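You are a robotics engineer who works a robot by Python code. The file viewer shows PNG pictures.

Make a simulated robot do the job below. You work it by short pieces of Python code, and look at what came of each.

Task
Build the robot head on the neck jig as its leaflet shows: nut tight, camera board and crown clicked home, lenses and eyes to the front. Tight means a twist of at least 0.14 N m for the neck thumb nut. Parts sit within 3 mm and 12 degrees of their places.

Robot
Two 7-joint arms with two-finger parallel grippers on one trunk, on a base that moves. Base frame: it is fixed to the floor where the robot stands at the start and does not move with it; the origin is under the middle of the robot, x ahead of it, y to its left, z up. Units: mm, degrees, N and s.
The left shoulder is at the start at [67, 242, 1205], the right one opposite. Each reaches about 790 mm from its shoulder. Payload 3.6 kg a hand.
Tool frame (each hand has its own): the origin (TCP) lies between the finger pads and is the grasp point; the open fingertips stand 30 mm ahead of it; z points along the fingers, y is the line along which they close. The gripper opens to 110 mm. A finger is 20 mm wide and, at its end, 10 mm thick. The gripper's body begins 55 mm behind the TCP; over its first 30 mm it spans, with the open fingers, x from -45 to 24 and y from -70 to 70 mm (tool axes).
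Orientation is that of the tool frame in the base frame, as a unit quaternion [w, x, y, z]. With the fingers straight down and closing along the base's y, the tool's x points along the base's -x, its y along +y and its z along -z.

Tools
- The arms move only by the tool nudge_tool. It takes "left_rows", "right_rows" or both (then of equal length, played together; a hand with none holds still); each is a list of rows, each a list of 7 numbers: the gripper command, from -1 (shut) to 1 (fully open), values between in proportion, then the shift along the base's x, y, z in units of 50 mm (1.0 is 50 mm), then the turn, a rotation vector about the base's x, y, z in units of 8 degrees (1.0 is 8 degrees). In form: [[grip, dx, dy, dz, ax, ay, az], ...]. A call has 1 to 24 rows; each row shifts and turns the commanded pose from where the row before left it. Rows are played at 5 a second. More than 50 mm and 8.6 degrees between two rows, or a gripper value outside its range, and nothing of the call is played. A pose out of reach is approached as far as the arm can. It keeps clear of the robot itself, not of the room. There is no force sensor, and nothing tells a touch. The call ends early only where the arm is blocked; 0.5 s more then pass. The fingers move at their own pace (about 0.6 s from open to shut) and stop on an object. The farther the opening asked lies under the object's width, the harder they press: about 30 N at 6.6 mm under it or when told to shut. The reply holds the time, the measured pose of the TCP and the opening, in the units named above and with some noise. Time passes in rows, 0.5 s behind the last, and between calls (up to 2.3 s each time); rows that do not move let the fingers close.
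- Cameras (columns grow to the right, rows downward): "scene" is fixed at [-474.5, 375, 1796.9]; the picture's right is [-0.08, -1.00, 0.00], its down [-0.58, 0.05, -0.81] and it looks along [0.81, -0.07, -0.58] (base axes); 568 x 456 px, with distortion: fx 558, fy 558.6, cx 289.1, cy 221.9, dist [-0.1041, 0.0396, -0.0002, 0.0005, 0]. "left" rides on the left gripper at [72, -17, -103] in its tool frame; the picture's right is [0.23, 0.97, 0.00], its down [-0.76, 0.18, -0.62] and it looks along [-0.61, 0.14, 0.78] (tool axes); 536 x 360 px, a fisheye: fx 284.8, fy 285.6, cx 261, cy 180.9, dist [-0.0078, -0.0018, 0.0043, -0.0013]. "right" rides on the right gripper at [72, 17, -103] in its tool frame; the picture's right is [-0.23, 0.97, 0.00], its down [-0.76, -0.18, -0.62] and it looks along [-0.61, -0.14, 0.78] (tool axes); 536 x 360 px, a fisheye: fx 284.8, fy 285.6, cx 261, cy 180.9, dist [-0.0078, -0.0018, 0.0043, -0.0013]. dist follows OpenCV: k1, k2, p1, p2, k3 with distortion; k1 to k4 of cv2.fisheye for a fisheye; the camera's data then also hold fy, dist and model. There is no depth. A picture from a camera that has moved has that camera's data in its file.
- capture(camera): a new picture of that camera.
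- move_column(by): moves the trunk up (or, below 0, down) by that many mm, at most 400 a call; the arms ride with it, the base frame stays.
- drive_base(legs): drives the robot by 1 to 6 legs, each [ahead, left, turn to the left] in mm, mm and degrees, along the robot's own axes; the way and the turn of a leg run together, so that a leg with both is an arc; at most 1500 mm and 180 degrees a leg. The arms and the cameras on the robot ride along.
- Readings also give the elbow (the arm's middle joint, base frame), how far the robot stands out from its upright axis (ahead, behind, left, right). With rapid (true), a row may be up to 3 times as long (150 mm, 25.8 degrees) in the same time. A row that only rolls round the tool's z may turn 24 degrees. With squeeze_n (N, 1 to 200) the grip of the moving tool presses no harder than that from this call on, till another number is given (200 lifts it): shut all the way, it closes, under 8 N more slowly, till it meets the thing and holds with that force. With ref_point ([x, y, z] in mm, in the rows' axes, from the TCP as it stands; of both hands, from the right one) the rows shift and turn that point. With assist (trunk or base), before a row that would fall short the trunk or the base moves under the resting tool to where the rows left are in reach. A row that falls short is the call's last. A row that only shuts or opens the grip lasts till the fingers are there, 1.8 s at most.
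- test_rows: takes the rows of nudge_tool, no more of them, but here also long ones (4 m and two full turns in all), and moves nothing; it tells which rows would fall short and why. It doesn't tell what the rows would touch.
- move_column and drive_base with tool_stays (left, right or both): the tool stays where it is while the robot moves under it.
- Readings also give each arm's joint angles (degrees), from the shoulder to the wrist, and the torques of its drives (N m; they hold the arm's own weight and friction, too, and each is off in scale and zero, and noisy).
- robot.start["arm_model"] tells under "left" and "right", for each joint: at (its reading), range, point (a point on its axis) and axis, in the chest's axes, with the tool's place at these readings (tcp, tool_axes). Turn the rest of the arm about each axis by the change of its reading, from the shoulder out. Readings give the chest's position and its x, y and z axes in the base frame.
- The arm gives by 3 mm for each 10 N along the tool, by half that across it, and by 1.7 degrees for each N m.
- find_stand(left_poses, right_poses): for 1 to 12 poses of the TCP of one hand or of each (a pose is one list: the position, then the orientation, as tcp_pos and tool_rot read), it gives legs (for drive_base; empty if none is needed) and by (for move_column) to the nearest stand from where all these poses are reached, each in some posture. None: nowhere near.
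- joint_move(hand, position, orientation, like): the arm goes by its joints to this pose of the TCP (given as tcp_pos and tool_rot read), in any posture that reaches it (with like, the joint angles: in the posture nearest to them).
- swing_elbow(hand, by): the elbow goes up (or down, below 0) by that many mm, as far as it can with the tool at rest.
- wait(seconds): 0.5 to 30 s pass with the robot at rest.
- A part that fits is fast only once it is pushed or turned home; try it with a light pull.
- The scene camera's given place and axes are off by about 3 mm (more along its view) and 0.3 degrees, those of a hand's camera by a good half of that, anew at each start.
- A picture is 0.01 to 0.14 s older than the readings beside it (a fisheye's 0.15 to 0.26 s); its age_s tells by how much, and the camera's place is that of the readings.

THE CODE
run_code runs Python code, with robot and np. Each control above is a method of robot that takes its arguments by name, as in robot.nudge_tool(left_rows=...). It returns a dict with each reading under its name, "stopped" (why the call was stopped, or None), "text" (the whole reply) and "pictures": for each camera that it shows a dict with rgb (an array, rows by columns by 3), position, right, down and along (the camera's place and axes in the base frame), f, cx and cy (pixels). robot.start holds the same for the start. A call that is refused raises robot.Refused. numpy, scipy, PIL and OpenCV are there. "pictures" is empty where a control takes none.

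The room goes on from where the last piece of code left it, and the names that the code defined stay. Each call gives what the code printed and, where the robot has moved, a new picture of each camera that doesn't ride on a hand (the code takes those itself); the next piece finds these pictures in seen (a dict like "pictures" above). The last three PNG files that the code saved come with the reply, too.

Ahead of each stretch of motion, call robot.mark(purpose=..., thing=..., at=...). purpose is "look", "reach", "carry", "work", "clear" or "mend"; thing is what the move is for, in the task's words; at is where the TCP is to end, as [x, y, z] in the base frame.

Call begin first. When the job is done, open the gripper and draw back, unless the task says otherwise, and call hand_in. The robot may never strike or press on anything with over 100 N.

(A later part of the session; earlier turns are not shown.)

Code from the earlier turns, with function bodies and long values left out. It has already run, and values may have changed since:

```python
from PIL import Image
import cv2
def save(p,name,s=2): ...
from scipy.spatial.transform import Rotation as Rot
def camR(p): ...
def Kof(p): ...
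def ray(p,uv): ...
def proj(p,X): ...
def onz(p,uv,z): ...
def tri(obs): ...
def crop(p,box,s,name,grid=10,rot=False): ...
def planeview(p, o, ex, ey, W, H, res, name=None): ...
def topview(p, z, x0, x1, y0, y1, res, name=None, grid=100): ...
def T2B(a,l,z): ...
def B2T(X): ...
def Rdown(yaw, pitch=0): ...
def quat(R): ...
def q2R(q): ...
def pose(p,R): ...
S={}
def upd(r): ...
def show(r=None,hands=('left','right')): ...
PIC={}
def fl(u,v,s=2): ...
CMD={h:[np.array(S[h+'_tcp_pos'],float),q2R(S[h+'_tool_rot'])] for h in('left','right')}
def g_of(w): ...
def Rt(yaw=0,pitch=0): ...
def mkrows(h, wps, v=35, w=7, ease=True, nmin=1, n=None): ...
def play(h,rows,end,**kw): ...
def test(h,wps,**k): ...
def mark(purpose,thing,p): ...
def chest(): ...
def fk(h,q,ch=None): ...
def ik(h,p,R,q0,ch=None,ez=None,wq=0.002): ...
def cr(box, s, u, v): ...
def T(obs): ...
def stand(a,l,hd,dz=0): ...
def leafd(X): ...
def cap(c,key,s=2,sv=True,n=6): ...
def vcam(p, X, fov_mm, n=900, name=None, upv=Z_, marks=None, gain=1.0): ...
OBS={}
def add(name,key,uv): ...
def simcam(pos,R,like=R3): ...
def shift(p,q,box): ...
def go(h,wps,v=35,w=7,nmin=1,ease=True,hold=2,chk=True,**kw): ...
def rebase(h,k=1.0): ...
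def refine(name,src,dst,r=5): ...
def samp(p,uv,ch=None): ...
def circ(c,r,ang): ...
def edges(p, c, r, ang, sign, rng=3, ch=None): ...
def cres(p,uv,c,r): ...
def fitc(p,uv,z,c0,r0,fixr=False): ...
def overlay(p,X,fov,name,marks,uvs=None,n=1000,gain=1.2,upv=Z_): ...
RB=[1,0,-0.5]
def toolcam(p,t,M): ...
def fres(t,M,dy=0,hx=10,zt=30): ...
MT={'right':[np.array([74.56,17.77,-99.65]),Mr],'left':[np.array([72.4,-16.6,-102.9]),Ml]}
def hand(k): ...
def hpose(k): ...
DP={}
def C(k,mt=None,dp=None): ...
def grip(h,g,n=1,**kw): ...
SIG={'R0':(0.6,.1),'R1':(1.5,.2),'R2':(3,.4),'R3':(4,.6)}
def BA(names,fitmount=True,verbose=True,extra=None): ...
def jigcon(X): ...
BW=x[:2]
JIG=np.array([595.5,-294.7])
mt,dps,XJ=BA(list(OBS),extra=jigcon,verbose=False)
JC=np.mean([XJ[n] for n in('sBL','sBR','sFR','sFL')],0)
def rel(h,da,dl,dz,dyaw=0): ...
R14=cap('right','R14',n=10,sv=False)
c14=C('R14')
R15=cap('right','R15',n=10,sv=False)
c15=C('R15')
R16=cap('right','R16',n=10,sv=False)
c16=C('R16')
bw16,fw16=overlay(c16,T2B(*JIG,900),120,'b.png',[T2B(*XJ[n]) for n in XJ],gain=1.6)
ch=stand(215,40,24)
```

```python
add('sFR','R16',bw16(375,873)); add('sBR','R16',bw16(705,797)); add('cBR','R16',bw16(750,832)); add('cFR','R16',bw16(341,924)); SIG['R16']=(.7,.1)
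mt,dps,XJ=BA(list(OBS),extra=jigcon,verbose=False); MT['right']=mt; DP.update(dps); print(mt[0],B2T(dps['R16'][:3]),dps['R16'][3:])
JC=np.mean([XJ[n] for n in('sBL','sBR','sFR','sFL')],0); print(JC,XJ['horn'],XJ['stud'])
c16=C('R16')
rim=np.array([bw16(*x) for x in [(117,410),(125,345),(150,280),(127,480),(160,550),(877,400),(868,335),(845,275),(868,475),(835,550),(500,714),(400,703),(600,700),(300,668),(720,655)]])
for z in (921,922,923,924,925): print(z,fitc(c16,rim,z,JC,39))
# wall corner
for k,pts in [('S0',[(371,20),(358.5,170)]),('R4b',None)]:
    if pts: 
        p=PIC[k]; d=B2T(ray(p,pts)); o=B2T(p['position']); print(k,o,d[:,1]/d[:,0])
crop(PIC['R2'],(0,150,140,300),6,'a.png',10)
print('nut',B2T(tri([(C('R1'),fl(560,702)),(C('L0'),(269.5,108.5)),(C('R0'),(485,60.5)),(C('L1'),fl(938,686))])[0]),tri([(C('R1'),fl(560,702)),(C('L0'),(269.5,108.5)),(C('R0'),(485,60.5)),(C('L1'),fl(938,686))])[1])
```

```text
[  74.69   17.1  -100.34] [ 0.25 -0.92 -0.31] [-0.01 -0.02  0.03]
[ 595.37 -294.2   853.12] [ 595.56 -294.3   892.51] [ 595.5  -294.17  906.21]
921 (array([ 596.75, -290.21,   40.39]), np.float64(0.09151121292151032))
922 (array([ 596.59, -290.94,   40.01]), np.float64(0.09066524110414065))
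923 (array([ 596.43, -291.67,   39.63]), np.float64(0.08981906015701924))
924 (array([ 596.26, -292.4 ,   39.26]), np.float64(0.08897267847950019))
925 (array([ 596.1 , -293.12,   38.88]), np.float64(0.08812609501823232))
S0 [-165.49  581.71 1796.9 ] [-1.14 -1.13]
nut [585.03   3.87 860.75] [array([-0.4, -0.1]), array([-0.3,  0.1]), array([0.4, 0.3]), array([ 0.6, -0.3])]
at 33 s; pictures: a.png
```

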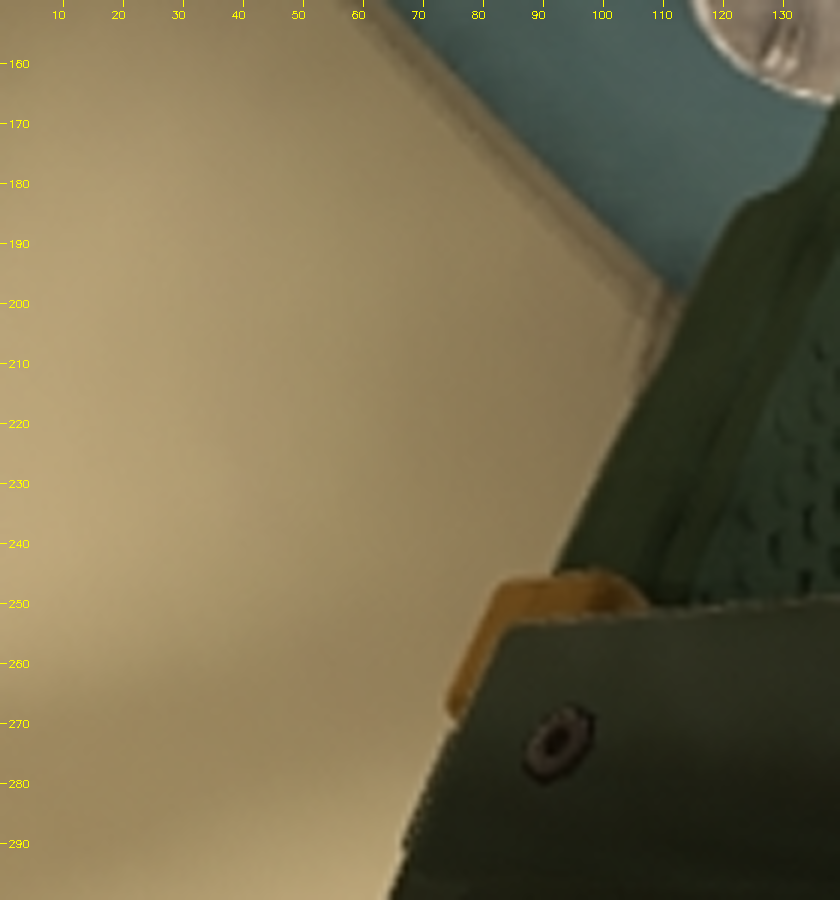

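```python
def stretch(im,lo=1,hi=99):
    a,b=np.percentile(im,[lo,hi]); return np.clip((im-a)/(b-a)*255,0,255).astype(np.uint8)
R16=cap('right','R16',n=30,sv=False); c16=C('R16')
im1=vcam(c16,T2B(*JC[:2],897),30,600)[2]; im2=vcam(C('R14'),T2B(*JC[:2],901),30,600)[2]; im3=vcam(C('R9'),T2B(*BW,852),30,600)[2]
im4=vcam(C('R9'),T2B(*JC[:2],894),30,600)[2]; im5=vcam(C('R9'),T2B(625,-330,852),30,600)[2]; im6=vcam(C('R7'),T2B(744.5,-431,852),30,600)[2]
Image.fromarray(np.vstack([np.hstack([stretch(i) for i in (im1,im2,im3)]),np.hstack([stretch(i) for i in (im4,im5,im6)])])).save('a.png')
for k,X in [('R16',T2B(*JC[:2],897)),('R9',T2B(*JC[:2],894)),('R9',T2B(625,-330,852)),('R7',T2B(744.5,-431,852))]:
    d=X-C(k)['position']; print(k,np.degrees(np.arctan2(np.hypot(*d[:2]),-d[2])),np.linalg.norm(d))
```

```text
R16 30.001588049873334 151.51909567909038
R9 40.14042351278204 203.77161331982202
R9 24.276974368037628 216.96296990363166
R7 28.947996598348194 160.21430651130154
at 33 s; pictures: a.png
```

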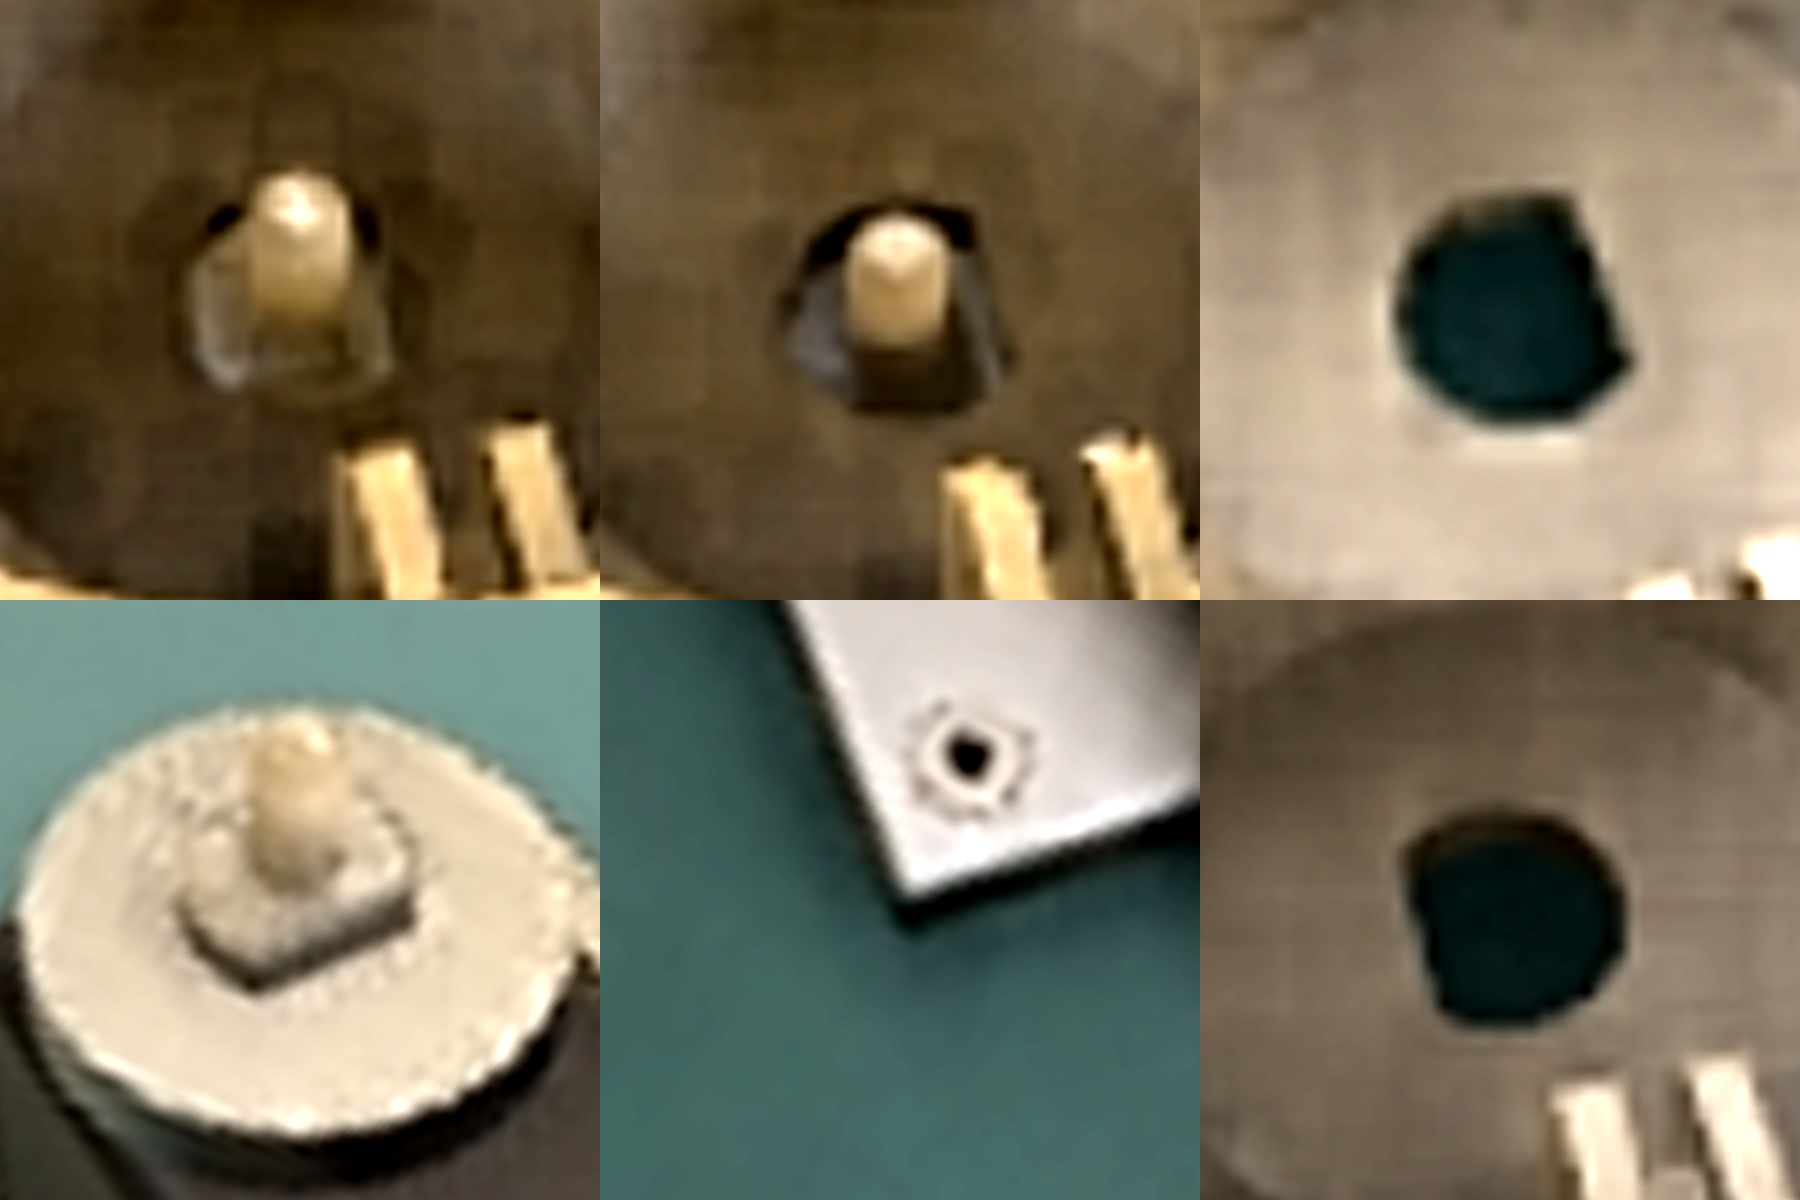

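```python
bw16,fw16,_=vcam(c16,T2B(*JC[:2],900),120,1000)
bn,_,imn=vcam(c16,T2B(JC[0],JC[1]-27,922),24,700,gain=1.6); bf,_,imf=vcam(c16,T2B(JC[0],JC[1]+27,918),28,700,gain=1.6)
Image.fromarray(np.hstack([stretch(imn),stretch(imf)])).save('a.png')
tcm=toolcam(PIC['R5'],*MT['right'])
im=[planeview(tcm,(10,sy*45,-50),(0,sy,0),(0,0,1),35,85,0.1) for sy in (1,-1)]
tcm=toolcam(PIC['R8b'],*MT['right']); im.append(planeview(tcm,(10,25,-50),(0,-1,0),(0,0,1),50,85,0.1))
im=np.hstack([stretch(i) for i in im]).copy()
for z in range(-40,31,10): cv2.putText(im,str(z),(0,(z+50)*10+4),0,.4,(255,255,0),1); cv2.line(im,(25,(z+50)*10),(40,(z+50)*10),(255,255,0),1)
Image.fromarray(im).save('b.png')
vcam(C('R1'),T2B(585,4,855),40,600,'c.png');
```

```text
at 33 s; pictures: a.png, b.png, c.png
```

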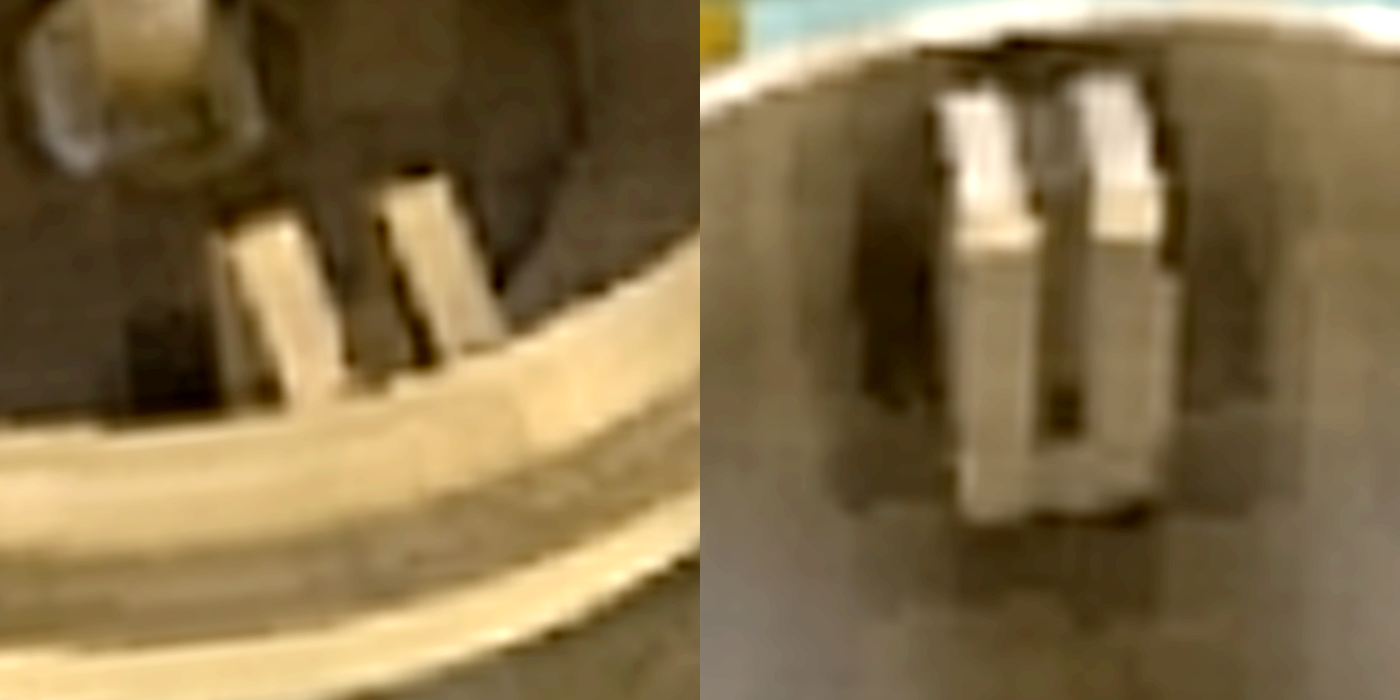

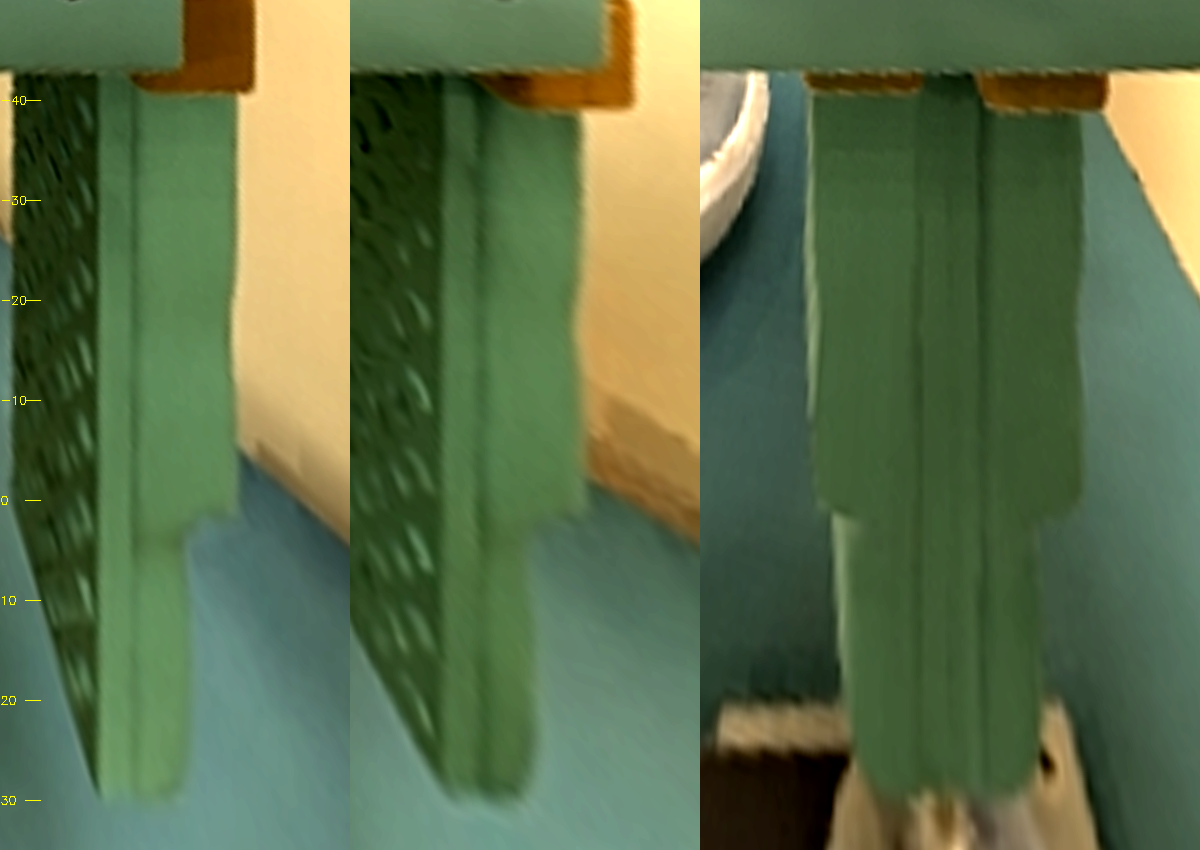

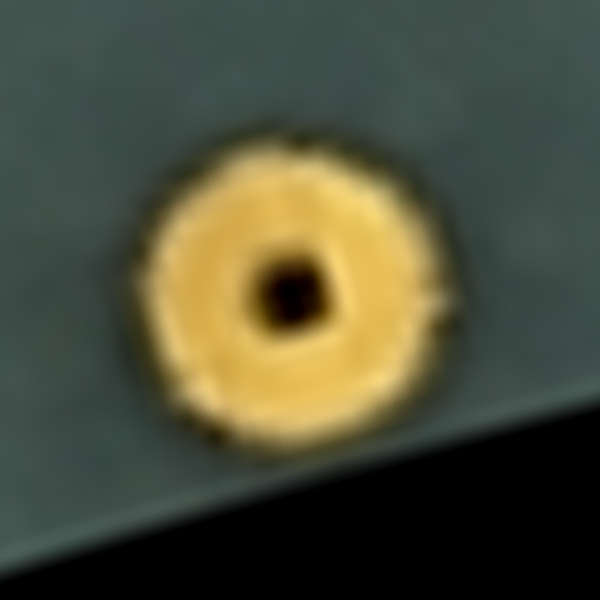

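```python
for z in (920,922,924,926):
    n_=B2T(onz(c16,[bn(230,232),bn(297,218),bn(380,188),bn(447,174)],z)); f_=B2T(onz(c16,[bf(958-700,252),bf(1038-700,245),bf(1092-700,240),bf(1160-700,234)],z))
    print(z,(n_-np.r_[JC[:2],0])[:,:2].round(1).tolist(),(f_-np.r_[JC[:2],0])[:,:2].round(1).tolist())
# far post: inner face plane l=+24.5
def onl(p,uv,l):
    d=B2T(ray(p,uv)); o=B2T(p['position']); return o+d*((l-o[1])/d[:,1])[:,None]
def ona(p,uv,a):
    d=B2T(ray(p,uv)); o=B2T(p['position']); return o+d*((a-o[0])/d[:,0])[:,None]
print(onl(c16,[bf(360,452),bf(360,515),bf(338,245),bf(335,400),bf(388,400)],JC[1]+24.5))
# wall corner from scene and right-camera pictures
for k,pts in [('R1',[fl(975,283),fl(1070,105)]),('R8',[fl(112,205),fl(35,30)]),('S0',[(371,20),(358.5,170)])]:
    p=C(k); d=B2T(ray(p,pts)); o=B2T(p['position']); print(k,o,d[:,1]/d[:,0])
A=[];b=[]
for k,pts in [('R1',[fl(975,283),fl(1070,105)]),('R8',[fl(112,205),fl(35,30)]),('S0',[(371,20),(358.5,170)])]:
    p=C(k); o=B2T(p['position'])
    for d in B2T(ray(p,pts)):
        n=np.array([-d[1],d[0]])/np.hypot(d[0],d[1]); A.append(n); b.append(n@o[:2])
x=np.linalg.lstsq(np.array(A),np.array(b),rcond=None)[0]; print(x,np.array(A)@x-b)
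print(B2T(onz(C('R8'),[fl(770,480),fl(1050,385)],0)),B2T(onz(C('R0'),[fl(235,5),fl(400,140),fl(490,205)],0)))
print(B2T(onz(C('R4b'),[fl(1028,560),fl(860,305)],848.3)),B2T(onz(C('R5'),[fl(1050,440),fl(600,255)],848.3)))
```

```text
920 [[-2.2, -20.4], [0.2, -20.6], [3.4, -20.4], [5.8, -20.6]] [[-3.1, 31.1], [0.1, 30.9], [2.3, 30.9], [5.1, 30.8]]
922 [[-2.5, -21.4], [-0.1, -21.6], [3.0, -21.4], [5.4, -21.6]] [[-3.3, 29.1], [-0.2, 29.0], [2.0, 28.9], [4.7, 28.9]]
924 [[-2.8, -22.3], [-0.4, -22.6], [2.7, -22.4], [5.0, -22.6]] [[-3.6, 27.2], [-0.5, 27.1], [1.7, 27.0], [4.3, 26.9]]
926 [[-3.0, -23.3], [-0.7, -23.6], [2.3, -23.4], [4.6, -23.6]] [[-3.8, 25.2], [-0.8, 25.1], [1.3, 25.1], [3.9, 25.0]]
[[ 595.38 -269.7   914.63]
 [ 595.39 -269.7   910.72]
 [ 594.51 -269.7   926.64]
 [ 594.37 -269.7   917.92]
 [ 596.5  -269.7   917.55]]
R1 [ 562.65   15.56 1249.12] [-1.93 -1.92]
R8 [ 614.66 -218.91 1061.08] [-1.4  -1.41]
S0 [-165.49  581.71 1796.9 ] [-1.14 -1.13]
[ 892.85 -616.15] [ 2.42  0.77 -4.6  -2.9   3.33  1.02]
[[   42.65  -599.61     0.  ]
 [-1065.57  -574.56     0.  ]] [[ 6571.19 -2320.77     0.  ]
 [ 2246.53 -1437.66     0.  ]
 [ 1558.66 -1339.48     0.  ]]
[[ 502.27 -609.42  848.3 ]
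 [ 690.63 -615.14  848.3 ]] [[ 505.09 -603.08  848.3 ]
 [ 797.7  -601.21  848.3 ]]
at 33 s; pictures: none, as the robot has not moved
```

```python
rebase('right',0.5)
p0=B2T(CMD['right'][0])
mark('reach','neck thumb nut',T2B(585,4,881))
wps=[(T2B(p0[0],p0[1],968),Rt(-265),g_of(92)),(T2B(590,-265,985),Rt(-215),g_of(80)),(T2B(575,-215,985),Rt(-160),g_of(55)),(T2B(562,-172,975),Rt(-105),g_of(44))]
rows,end=mkrows('right',wps,v=25,w=15)
print(robot.test_rows(right_rows=rows)['text'],len(rows))
ch=stand(205,55,22)
for name,Tt,yaw in [('jig',(595,-294,935),0),('jig',(595,-294,935),-330),('board',(575,-412,890),-90),('board',(575,-412,890),-180),('nut',(585,4,881),-45),('nut up',(585,4,975),-85),('crown',(778,217,881),-70),('crown up',(778,217,950),-70)]:
    q,e,el=ik('right',T2B(*Tt),Rt(yaw),[90,60,-100,110,-126,90,max(-170,-160-yaw)],ch=ch,ez=1190); print(name,np.round(q),round(e,1),np.round(el))
print(ik('right',*wps[-1][:2],[90,60,-100,110,-126,90,-30],ez=1200))
```

```text
every row is in reach 14
jig [ 100.  116. -110.  133. -131.   94. -167.] 0.0 [ 364. -456. 1190.]
jig [ 100.  116. -110.  133. -131.   94.  163.] 0.0 [ 364. -456. 1190.]
board [  98.  125. -115.  116. -125.   81.  -98.] 0.0 [ 310. -452. 1190.]
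board [  98.  125. -115.  116. -125.   81.   -8.] 0.0 [ 310. -452. 1190.]
nut [  97.   47. -120.  131. -134.   80.  -48.] 0.0 [ 650. -252. 1190.]
nut up [  94.   53.  -96.  137. -130.  104.  -21.] 0.0 [ 638. -279. 1190.]
crown [  98.    1. -128.   49.  -84.   74.  -67.] 0.0 [ 638.   -7. 1190.]
crown up [  96.    8. -101.   56. -113.   95.  -69.] 0.0 [ 652.  -39. 1190.]
(array([  95.29,   54.07,  -98.82,  137.53, -129.62,  101.02,  -20.47]), np.float64(3.135906352669942e-05), array([ 512.15, -454.97, 1200.  ]))
at 33 s; pictures: scene
```

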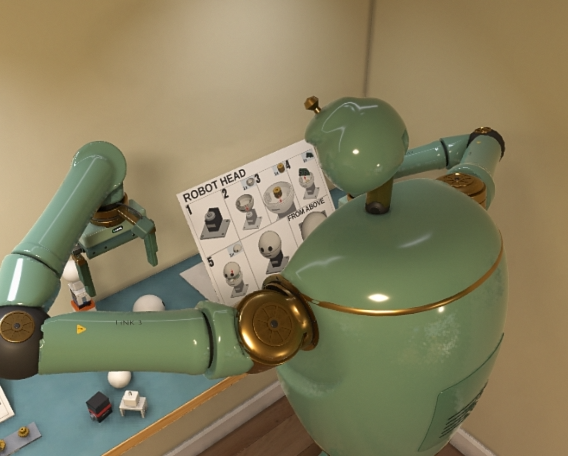

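```python
r=play('right',rows,end,rapid=True); show(r,('right',))
if not r['stopped']:
    r=upd(robot.drive_base(legs=[[-11,46.5,20.3]])); show(r)
    rebase('right'); rebase('left')
    R17=cap('right','R17',n=6)
```

```text
right T [ 563.4 -171.7  975.1] rot [  -0.1    0.2 -105. ] w 44.0 elbowT [ 517. -449. 1233.] q [108.0, 52.2, -111.0, 137.7, -122.1, 91.6, -15.6] tau [10.73, -0.98, 6.19, 0.39, 0.07, 0.08, -0.01]
t 36.1 base [175.8, 141.5, 37.5] chestT [ 273.   14. 1210.]
left T [ 427.5  475.2 1184.1] rot [-0.1  0.  22.1] w 110.2 elbowT [ 183.  604. 1290.] q [136.2, 67.4, -100.6, 121.0, 163.6, -130.9, 103.0] tau [9.56, -3.4, 4.56, -3.93, 0.06, -0.15, -0.11]
right T [587.8  -2.5 975.3] rot [ -0.2   0.2 -85. ] w 44.0 elbowT [ 641. -279. 1233.] q [107.9, 52.4, -111.0, 137.8, -122.2, 91.6, -15.4] tau [10.41, -0.21, 6.26, 0.8, 0.04, -0.14, -0.1]
t 37.6 base [133.8, 167.0, 57.9] chestT [ 251.   72. 1207.]
at 38 s; pictures: scene, R17.png
```

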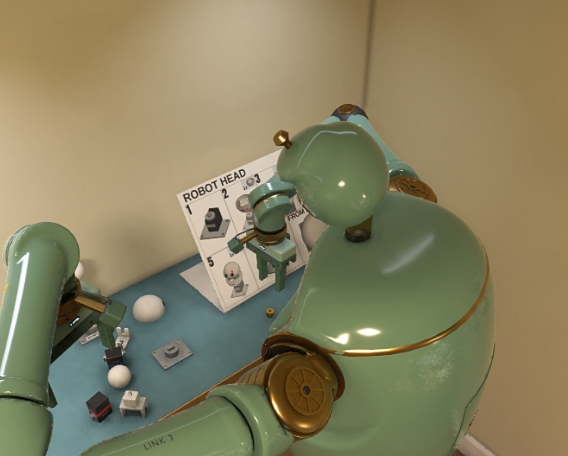

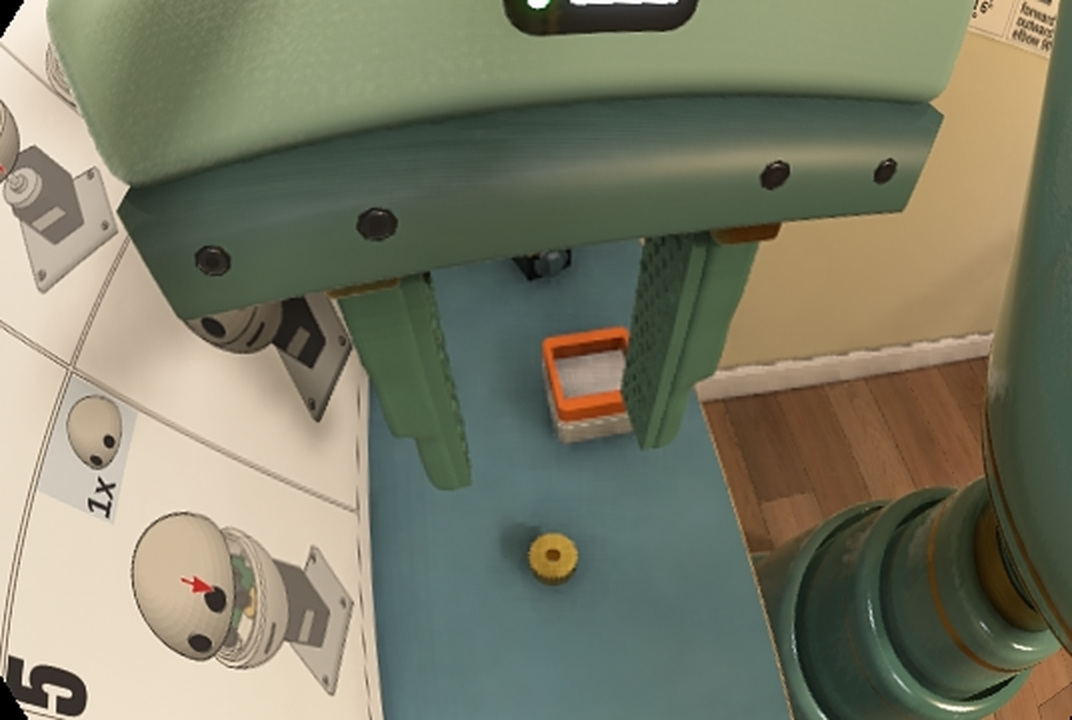

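```python
c17=C('R17'); print(B2T(onz(c17,fl(553,554),862)))
r=go('right',[(T2B(585.3,3.5,905),Rt(-40),g_of(36))],v=20,w=8)
if r:
    R18=cap('right','R18',n=10); c18=C('R18')
    bn18,fn18=overlay(c18,T2B(585,4,856),40,'a.png',[circ((585,4,862),10,np.arange(0,360,10.)),circ((585,4,848.3),10,np.arange(0,360,10.))],n=800)
    bn17,fn17=overlay(c17,T2B(585,4,856),40,'b.png',[circ((585,4,862),10,np.arange(0,360,10.)),circ((585,4,848.3),10,np.arange(0,360,10.))],n=800)
```

```text
[[586.29   2.66 862.  ]]
right T [583.2   4.4 903.7] rot [ -0.   -0.1 -39.8] w 36.5 elbowT [ 654. -251. 1214.] q [103.0, 46.5, -121.9, 133.5, -129.9, 79.8, -51.5] tau [11.67, 0.2, 6.08, 1.23, 0.09, -0.04, -0.04]
t 39.7 base [133.9, 167.0, 57.9] chestT [ 249.   74. 1207.]
 err T [-2.14  0.91 -1.3 ] 9 rows
at 40 s; pictures: scene, R18.png, a.png, b.png
```

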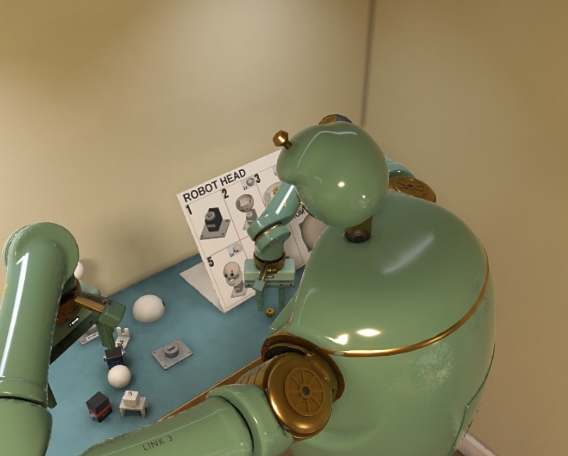

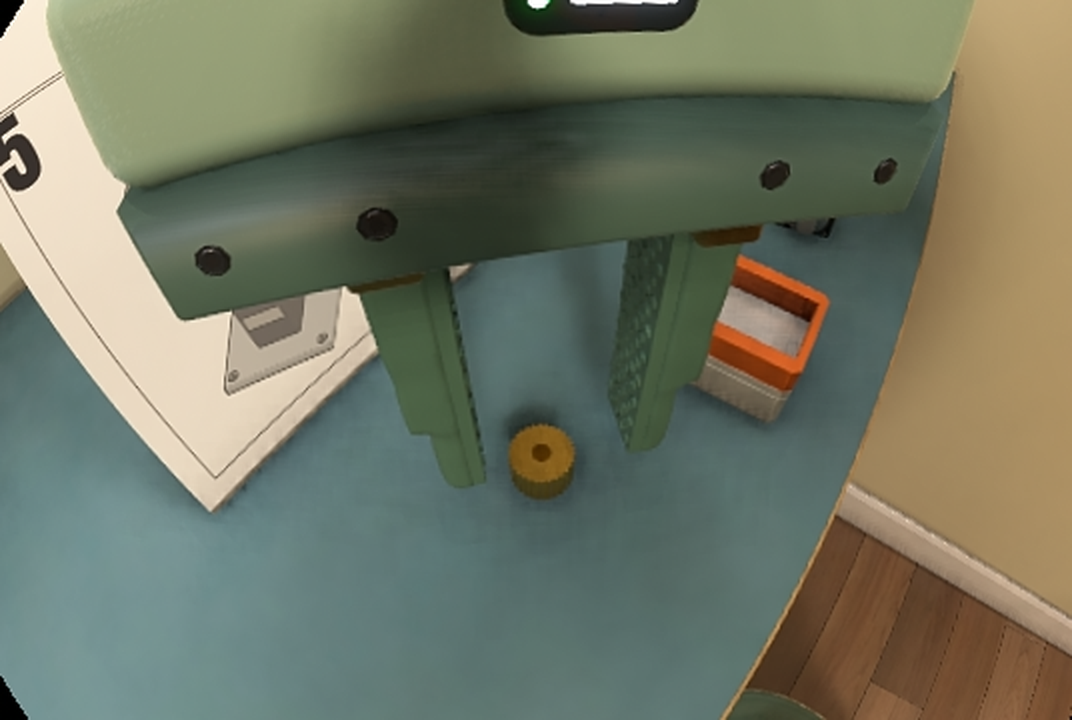

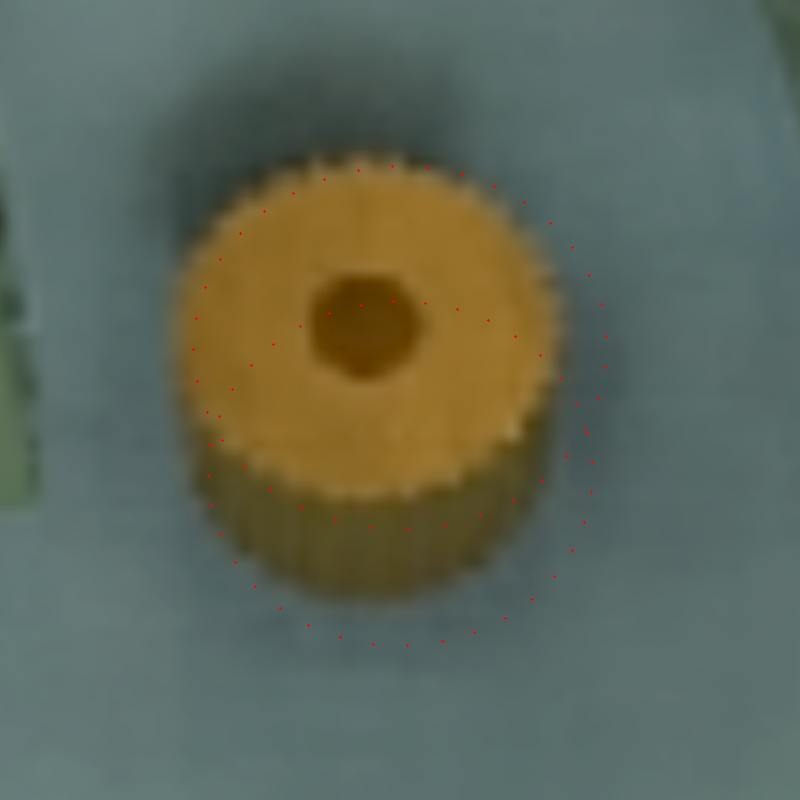

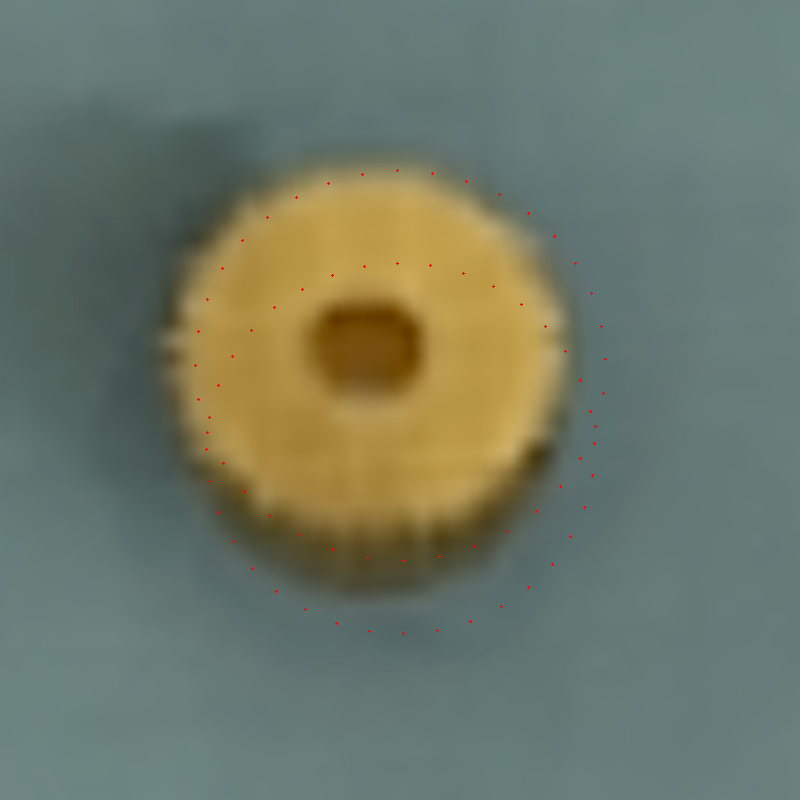

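```python
ang=np.arange(0,360,10.)
pts=np.array([bn18(*x) for x in [(172,335),(365,160),(562,325),(368,497),(228,208),(505,205),(228,452),(510,445)]])
for z in (860.3,861.3,862.3): print(z,fitc(c18,pts,z,(586,4),9.6),B2T(onz(c18,bn18(364,326),z)),B2T(onz(c17,bn17(366,348),z)))
x,_=fitc(c18,pts,861.3,(586,4),9.6); N=(x[:2]+B2T(onz(c18,bn18(364,326),861.3))[0,:2])/2
print(B2T(onz(c18,[bn18(372,603)],848.3)), np.linalg.norm(B2T(onz(c18,[bn18(372,603)],848.3))[0,:2]-N))
cur=B2T(c18['tcp']); print('cur',cur,'N',N)
d=np.r_[N,883.8]-cur; print(d)
r=go('right',[rel('right',d[0],d[1],-8)+(g_of(32),),rel('right',*d)+(g_of(28),)],v=10,hold=2)
R19=cap('right','R19',n=10,sv=False); 
tcm=toolcam(R19,*MT['right'])
bt,ft,_=vcam(tcm,np.array([0,0,25.]),45,900,'a.png',upv=np.array([0,0,-1.]),gain=1.3,marks=[np.array([[9.6*np.cos(t),9.6*np.sin(t),22.5] for t in np.arange(0,6.28,.15)]+[[0,0,22.5]])])
```

```text
860.3 (array([587.49,   3.45,   9.59]), np.float64(0.06866312411372189)) [[587.53   3.62 860.3 ]] [[586.4    2.41 860.3 ]]
861.3 (array([587.14,   3.88,   9.52]), np.float64(0.06820920116034834)) [[587.18   4.05 861.3 ]] [[586.45   2.74 861.3 ]]
862.3 (array([586.79,   4.31,   9.46]), np.float64(0.06775481294956887)) [[586.83   4.48 862.3 ]] [[586.51   3.07 862.3 ]]
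[[581.44  10.92 848.3 ]] 9.003423913021093
cur [583.9    4.29 903.88] N [587.16   3.97]
[  3.26  -0.32 -20.08]
right T [587.5   5.6 883.3] rot [ -0.1   0.  -39.8] w 28.6 elbowT [ 652. -250. 1200.] q [100.2, 45.8, -122.8, 131.0, -131.7, 77.9, -51.4] tau [11.63, 0.57, 5.86, 2.32, 0.01, -0.02, -0.02]
t 41.0 base [133.9, 167.0, 57.9] chestT [ 249.   74. 1208.]
 err T [-1.08  2.43 -1.62] 6 rows
at 41 s; pictures: scene, a.png
```

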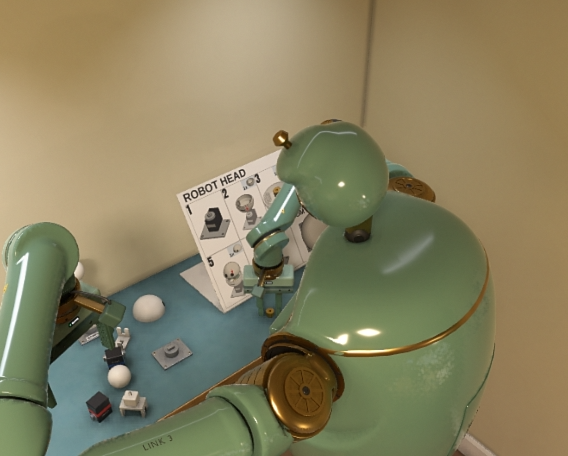

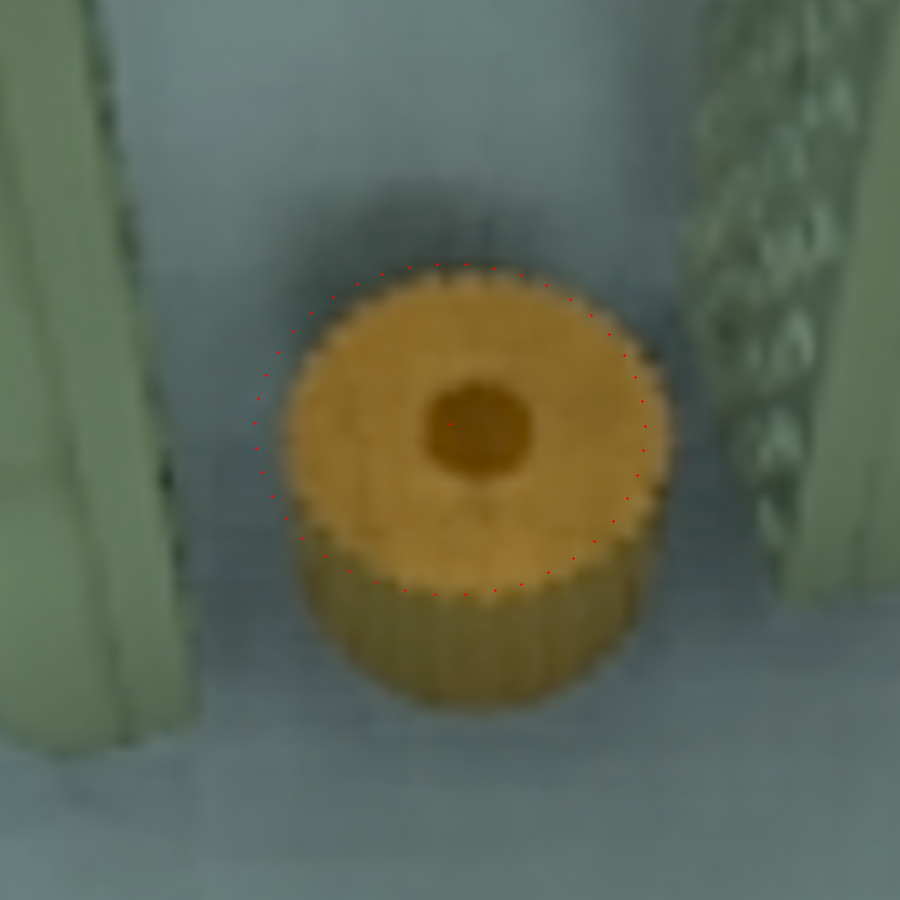

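```python
r=grip('right',-1,squeeze_n=12)
R20=cap('right','R20',n=8,sv=False)
def nutview(p,name=None,n=700):
    return vcam(toolcam(p,*MT['right']),np.array([0,0,25.]),45,n,name,upv=np.array([0,0,-1.]),gain=1.3,marks=[np.array([[9.55*np.cos(t),9.55*np.sin(t),22.5] for t in np.arange(0,6.28,.15)]+[[0,0,22.5]])])
im0=nutview(R20)[2]
rebase('right',0.6); p0=B2T(CMD['right'][0])
mark('carry','neck thumb nut',T2B(*JC[:2],940))
if 17<S['right_grip_width']<21:
    r=go('right',[(T2B(p0[0],p0[1]-3,915),Rt(-40)),(T2B(588,-35,958),Rt(-36)),(T2B(592,-150,978),Rt(-22)),(T2B(595,-270,978),Rt(-8)),(T2B(*JC[:2],968),Rt(-5)),(T2B(*JC[:2],950),Rt(-5))],v=32)
    if r:
        R21=cap('right','R21',n=10); c21=C('R21')
        Image.fromarray(np.hstack([im0,nutview(R21)[2]])).save('a.png')
        bw21,fw21=overlay(c21,T2B(*JC[:2],910),120,'b.png',[T2B(*XJ[n]) for n in XJ]+[circ((*JC[:2],926.5),38.3,np.arange(0,360,3.))],gain=1.4);
```

```text
right T [587.6   5.1 883.7] rot [  0.2  -0.1 -40. ] w 17.7 elbowT [ 660. -248. 1203.] q [100.2, 46.1, -122.8, 131.2, -132.1, 77.8, -51.0] tau [11.94, -0.18, 6.11, 1.6, 0.07, -0.04, -0.09]
t 42.0 base [133.9, 167.0, 57.9] chestT [ 249.   74. 1207.]
NOT MOVED: right hand would fall short: row 6, 7 (row 6: joint 4 at its end (1 is at the shoulder); short by 21.0 mm and 2.0 degrees; another posture of the arm reaches the last pose; with assist the robot looks for a place from which the rows are in reach)
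at 42 s; pictures: scene
```

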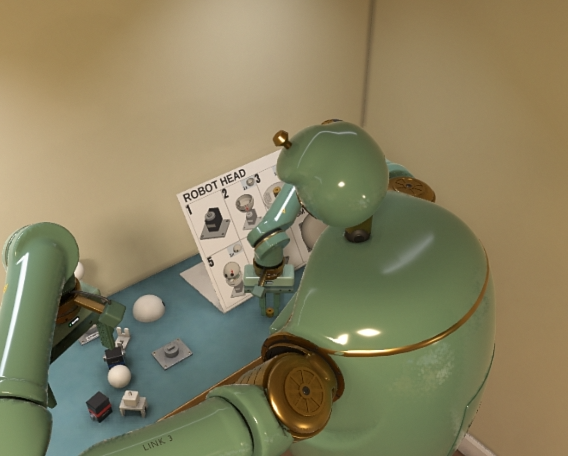

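```python
r=go('right',[(T2B(p0[0]+1,p0[1]-3,915),Rt(-40)),(T2B(604,-40,955),Rt(-36)),(T2B(624,-110,970),Rt(-28)),(T2B(624,-190,978),Rt(-18)),(T2B(604,-270,978),Rt(-8)),(T2B(*JC[:2],968),Rt(-5)),(T2B(*JC[:2],950),Rt(-5))],v=32)
if r:
    R21=cap('right','R21',n=10); c21=C('R21')
    Image.fromarray(np.hstack([im0,nutview(R21)[2]])).save('a.png')
    bw21,fw21=overlay(c21,T2B(*JC[:2],910),120,'b.png',[T2B(*XJ[n]) for n in XJ]+[circ((*JC[:2],926.5),38.3,np.arange(0,360,3.))],gain=1.4);
```

```text
right T [ 595.9 -293.2  949.3] rot [-0.1  0.  -5.2] w 17.7 elbowT [ 359. -456. 1191.] q [99.5, 117.0, -105.5, 134.4, -129.8, 97.1, -163.9] tau [1.21, -0.35, 6.32, 0.73, -0.01, -0.04, 0.02]
t 45.2 base [133.9, 167.0, 57.8] chestT [ 250.   73. 1204.]
 err T [ 0.53  1.03 -0.7 ] 15 rows
at 45 s; pictures: scene, R21.png, a.png, b.png
```

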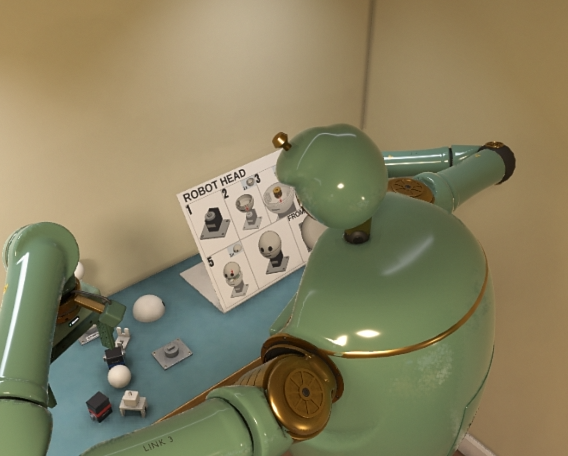

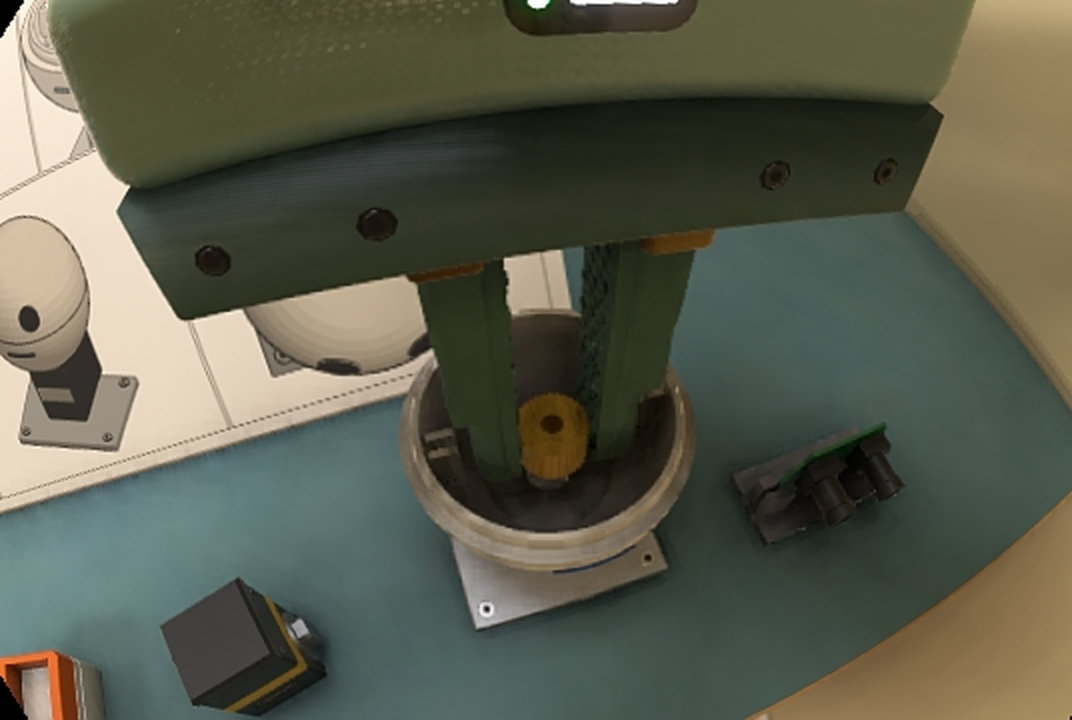

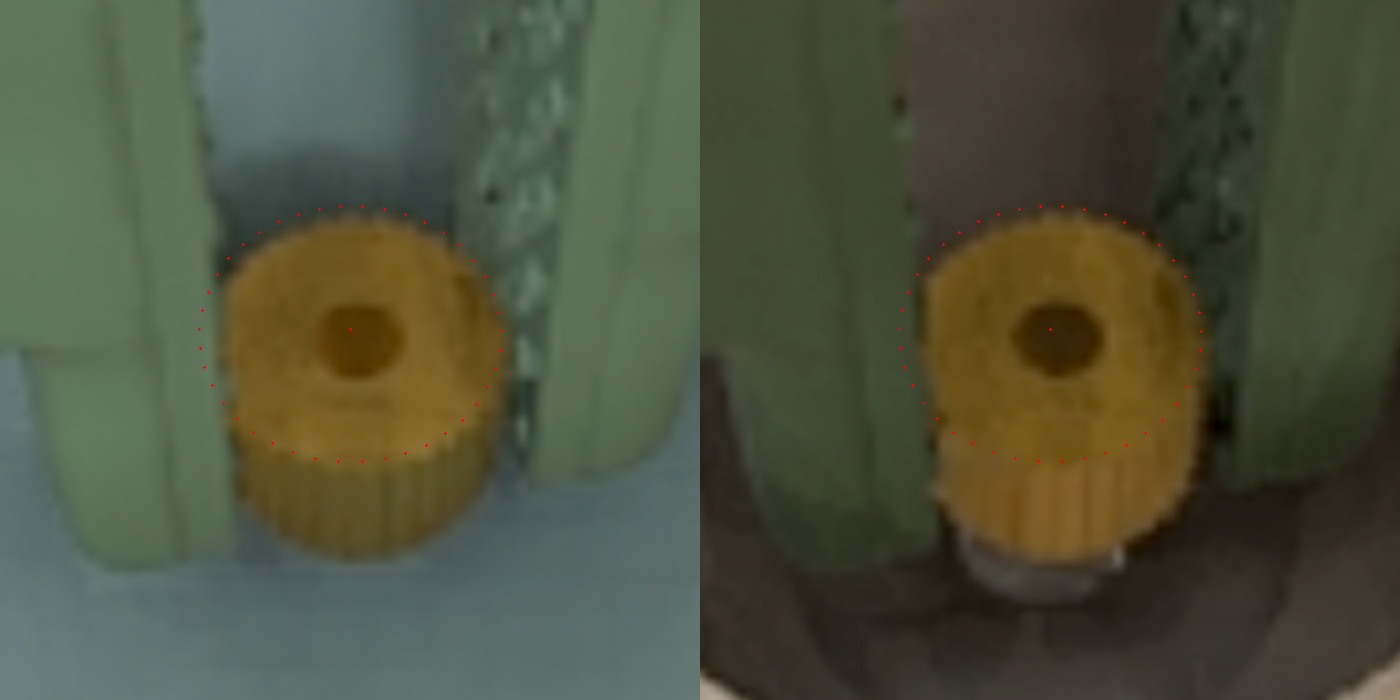

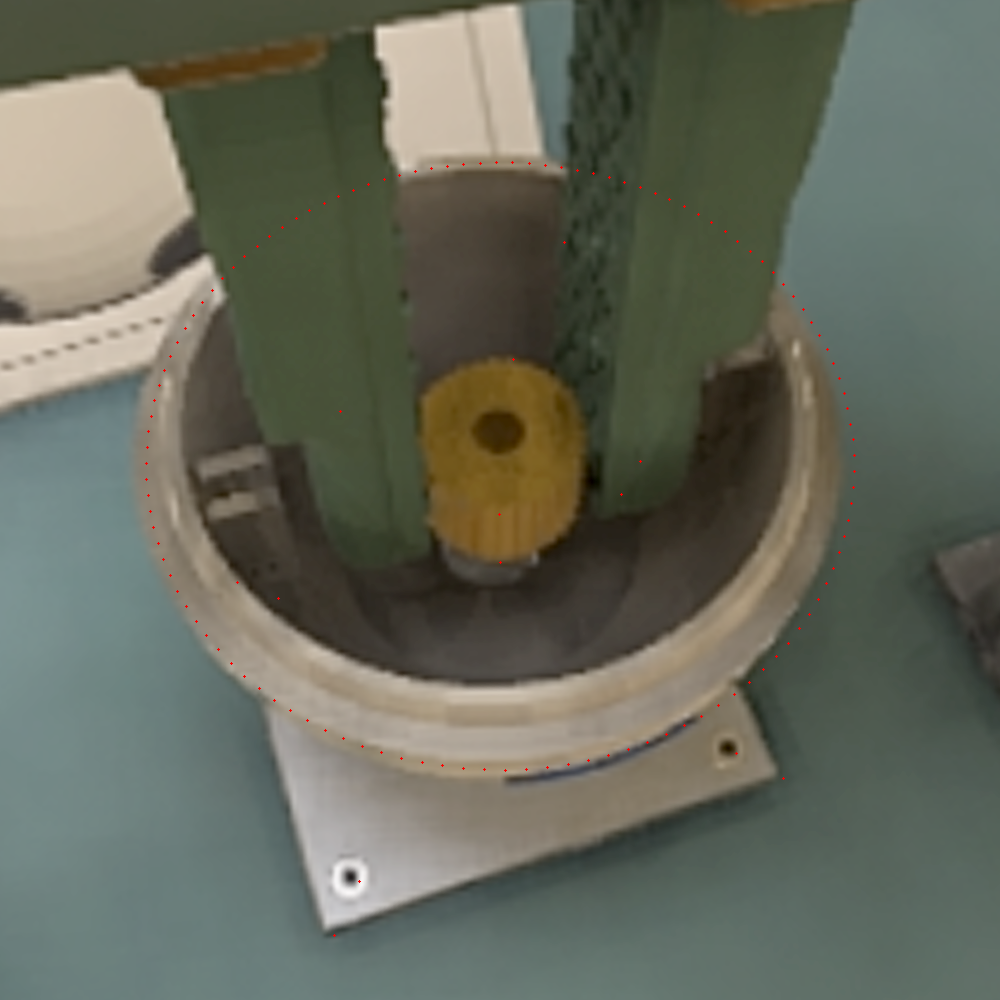

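```python
add('sFL','R21',bw21(350,877)); add('sFR','R21',bw21(728,748)); add('cFL','R21',bw21(326,931)); add('cFR','R21',bw21(777,771)); SIG['R21']=(.9,.1)
mt,dps,XJ=BA(list(OBS),extra=jigcon,verbose=False); MT['right']=mt; DP.update(dps); print(mt[0],B2T(dps['R21'][:3]),dps['R21'][3:])
JC=np.mean([XJ[n] for n in('sBL','sBR','sFR','sFL')],0); print(JC,XJ['horn'],XJ['stud'])
c21=C('R21'); print('tcp',B2T(c21['tcp']))
ang=np.r_[np.arange(75,125,4.),np.arange(-125,-75,4.)]
e=edges(c21,(*JC[:2],926.5),38.3,ang,-1,ch=RB,rng=3)
for z in (925.5,926.5,927.5): print(z,fitc(c21,e,z,JC,38.3))
bk,fw,_=vcam(c21,c21['tcp']+c21['R']@np.array([0,0,27.]),36,900,'a.png',gain=1.5,marks=[circ((*JC[:2],896),6,np.arange(0,360,10.)),circ((*JC[:2],896.5),17.5,np.arange(0,360,5.))])
bk0,_,_=vcam(C('R19'),C('R19')['tcp']+C('R19')['R']@np.array([0,0,27.]),36,900,'b.png',gain=1.5)
```

```text
[  74.73   17.08 -100.36] [-0.81 -0.8  -0.52] [-0.01  0.01 -0.02]
[ 595.43 -294.12  853.25] [ 595.62 -294.24  892.62] [ 595.57 -294.12  906.31]
tcp [ 594.71 -294.27  948.98]
925.5 (array([ 596.15, -294.1 ,   38.64]), np.float64(0.0956394830061491))
926.5 (array([ 595.55, -293.91,   38.32]), np.float64(0.0948857998342234))
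927.5 (array([ 594.95, -293.71,   38.01]), np.float64(0.09413083013624046))
at 45 s; pictures: a.png, b.png
```

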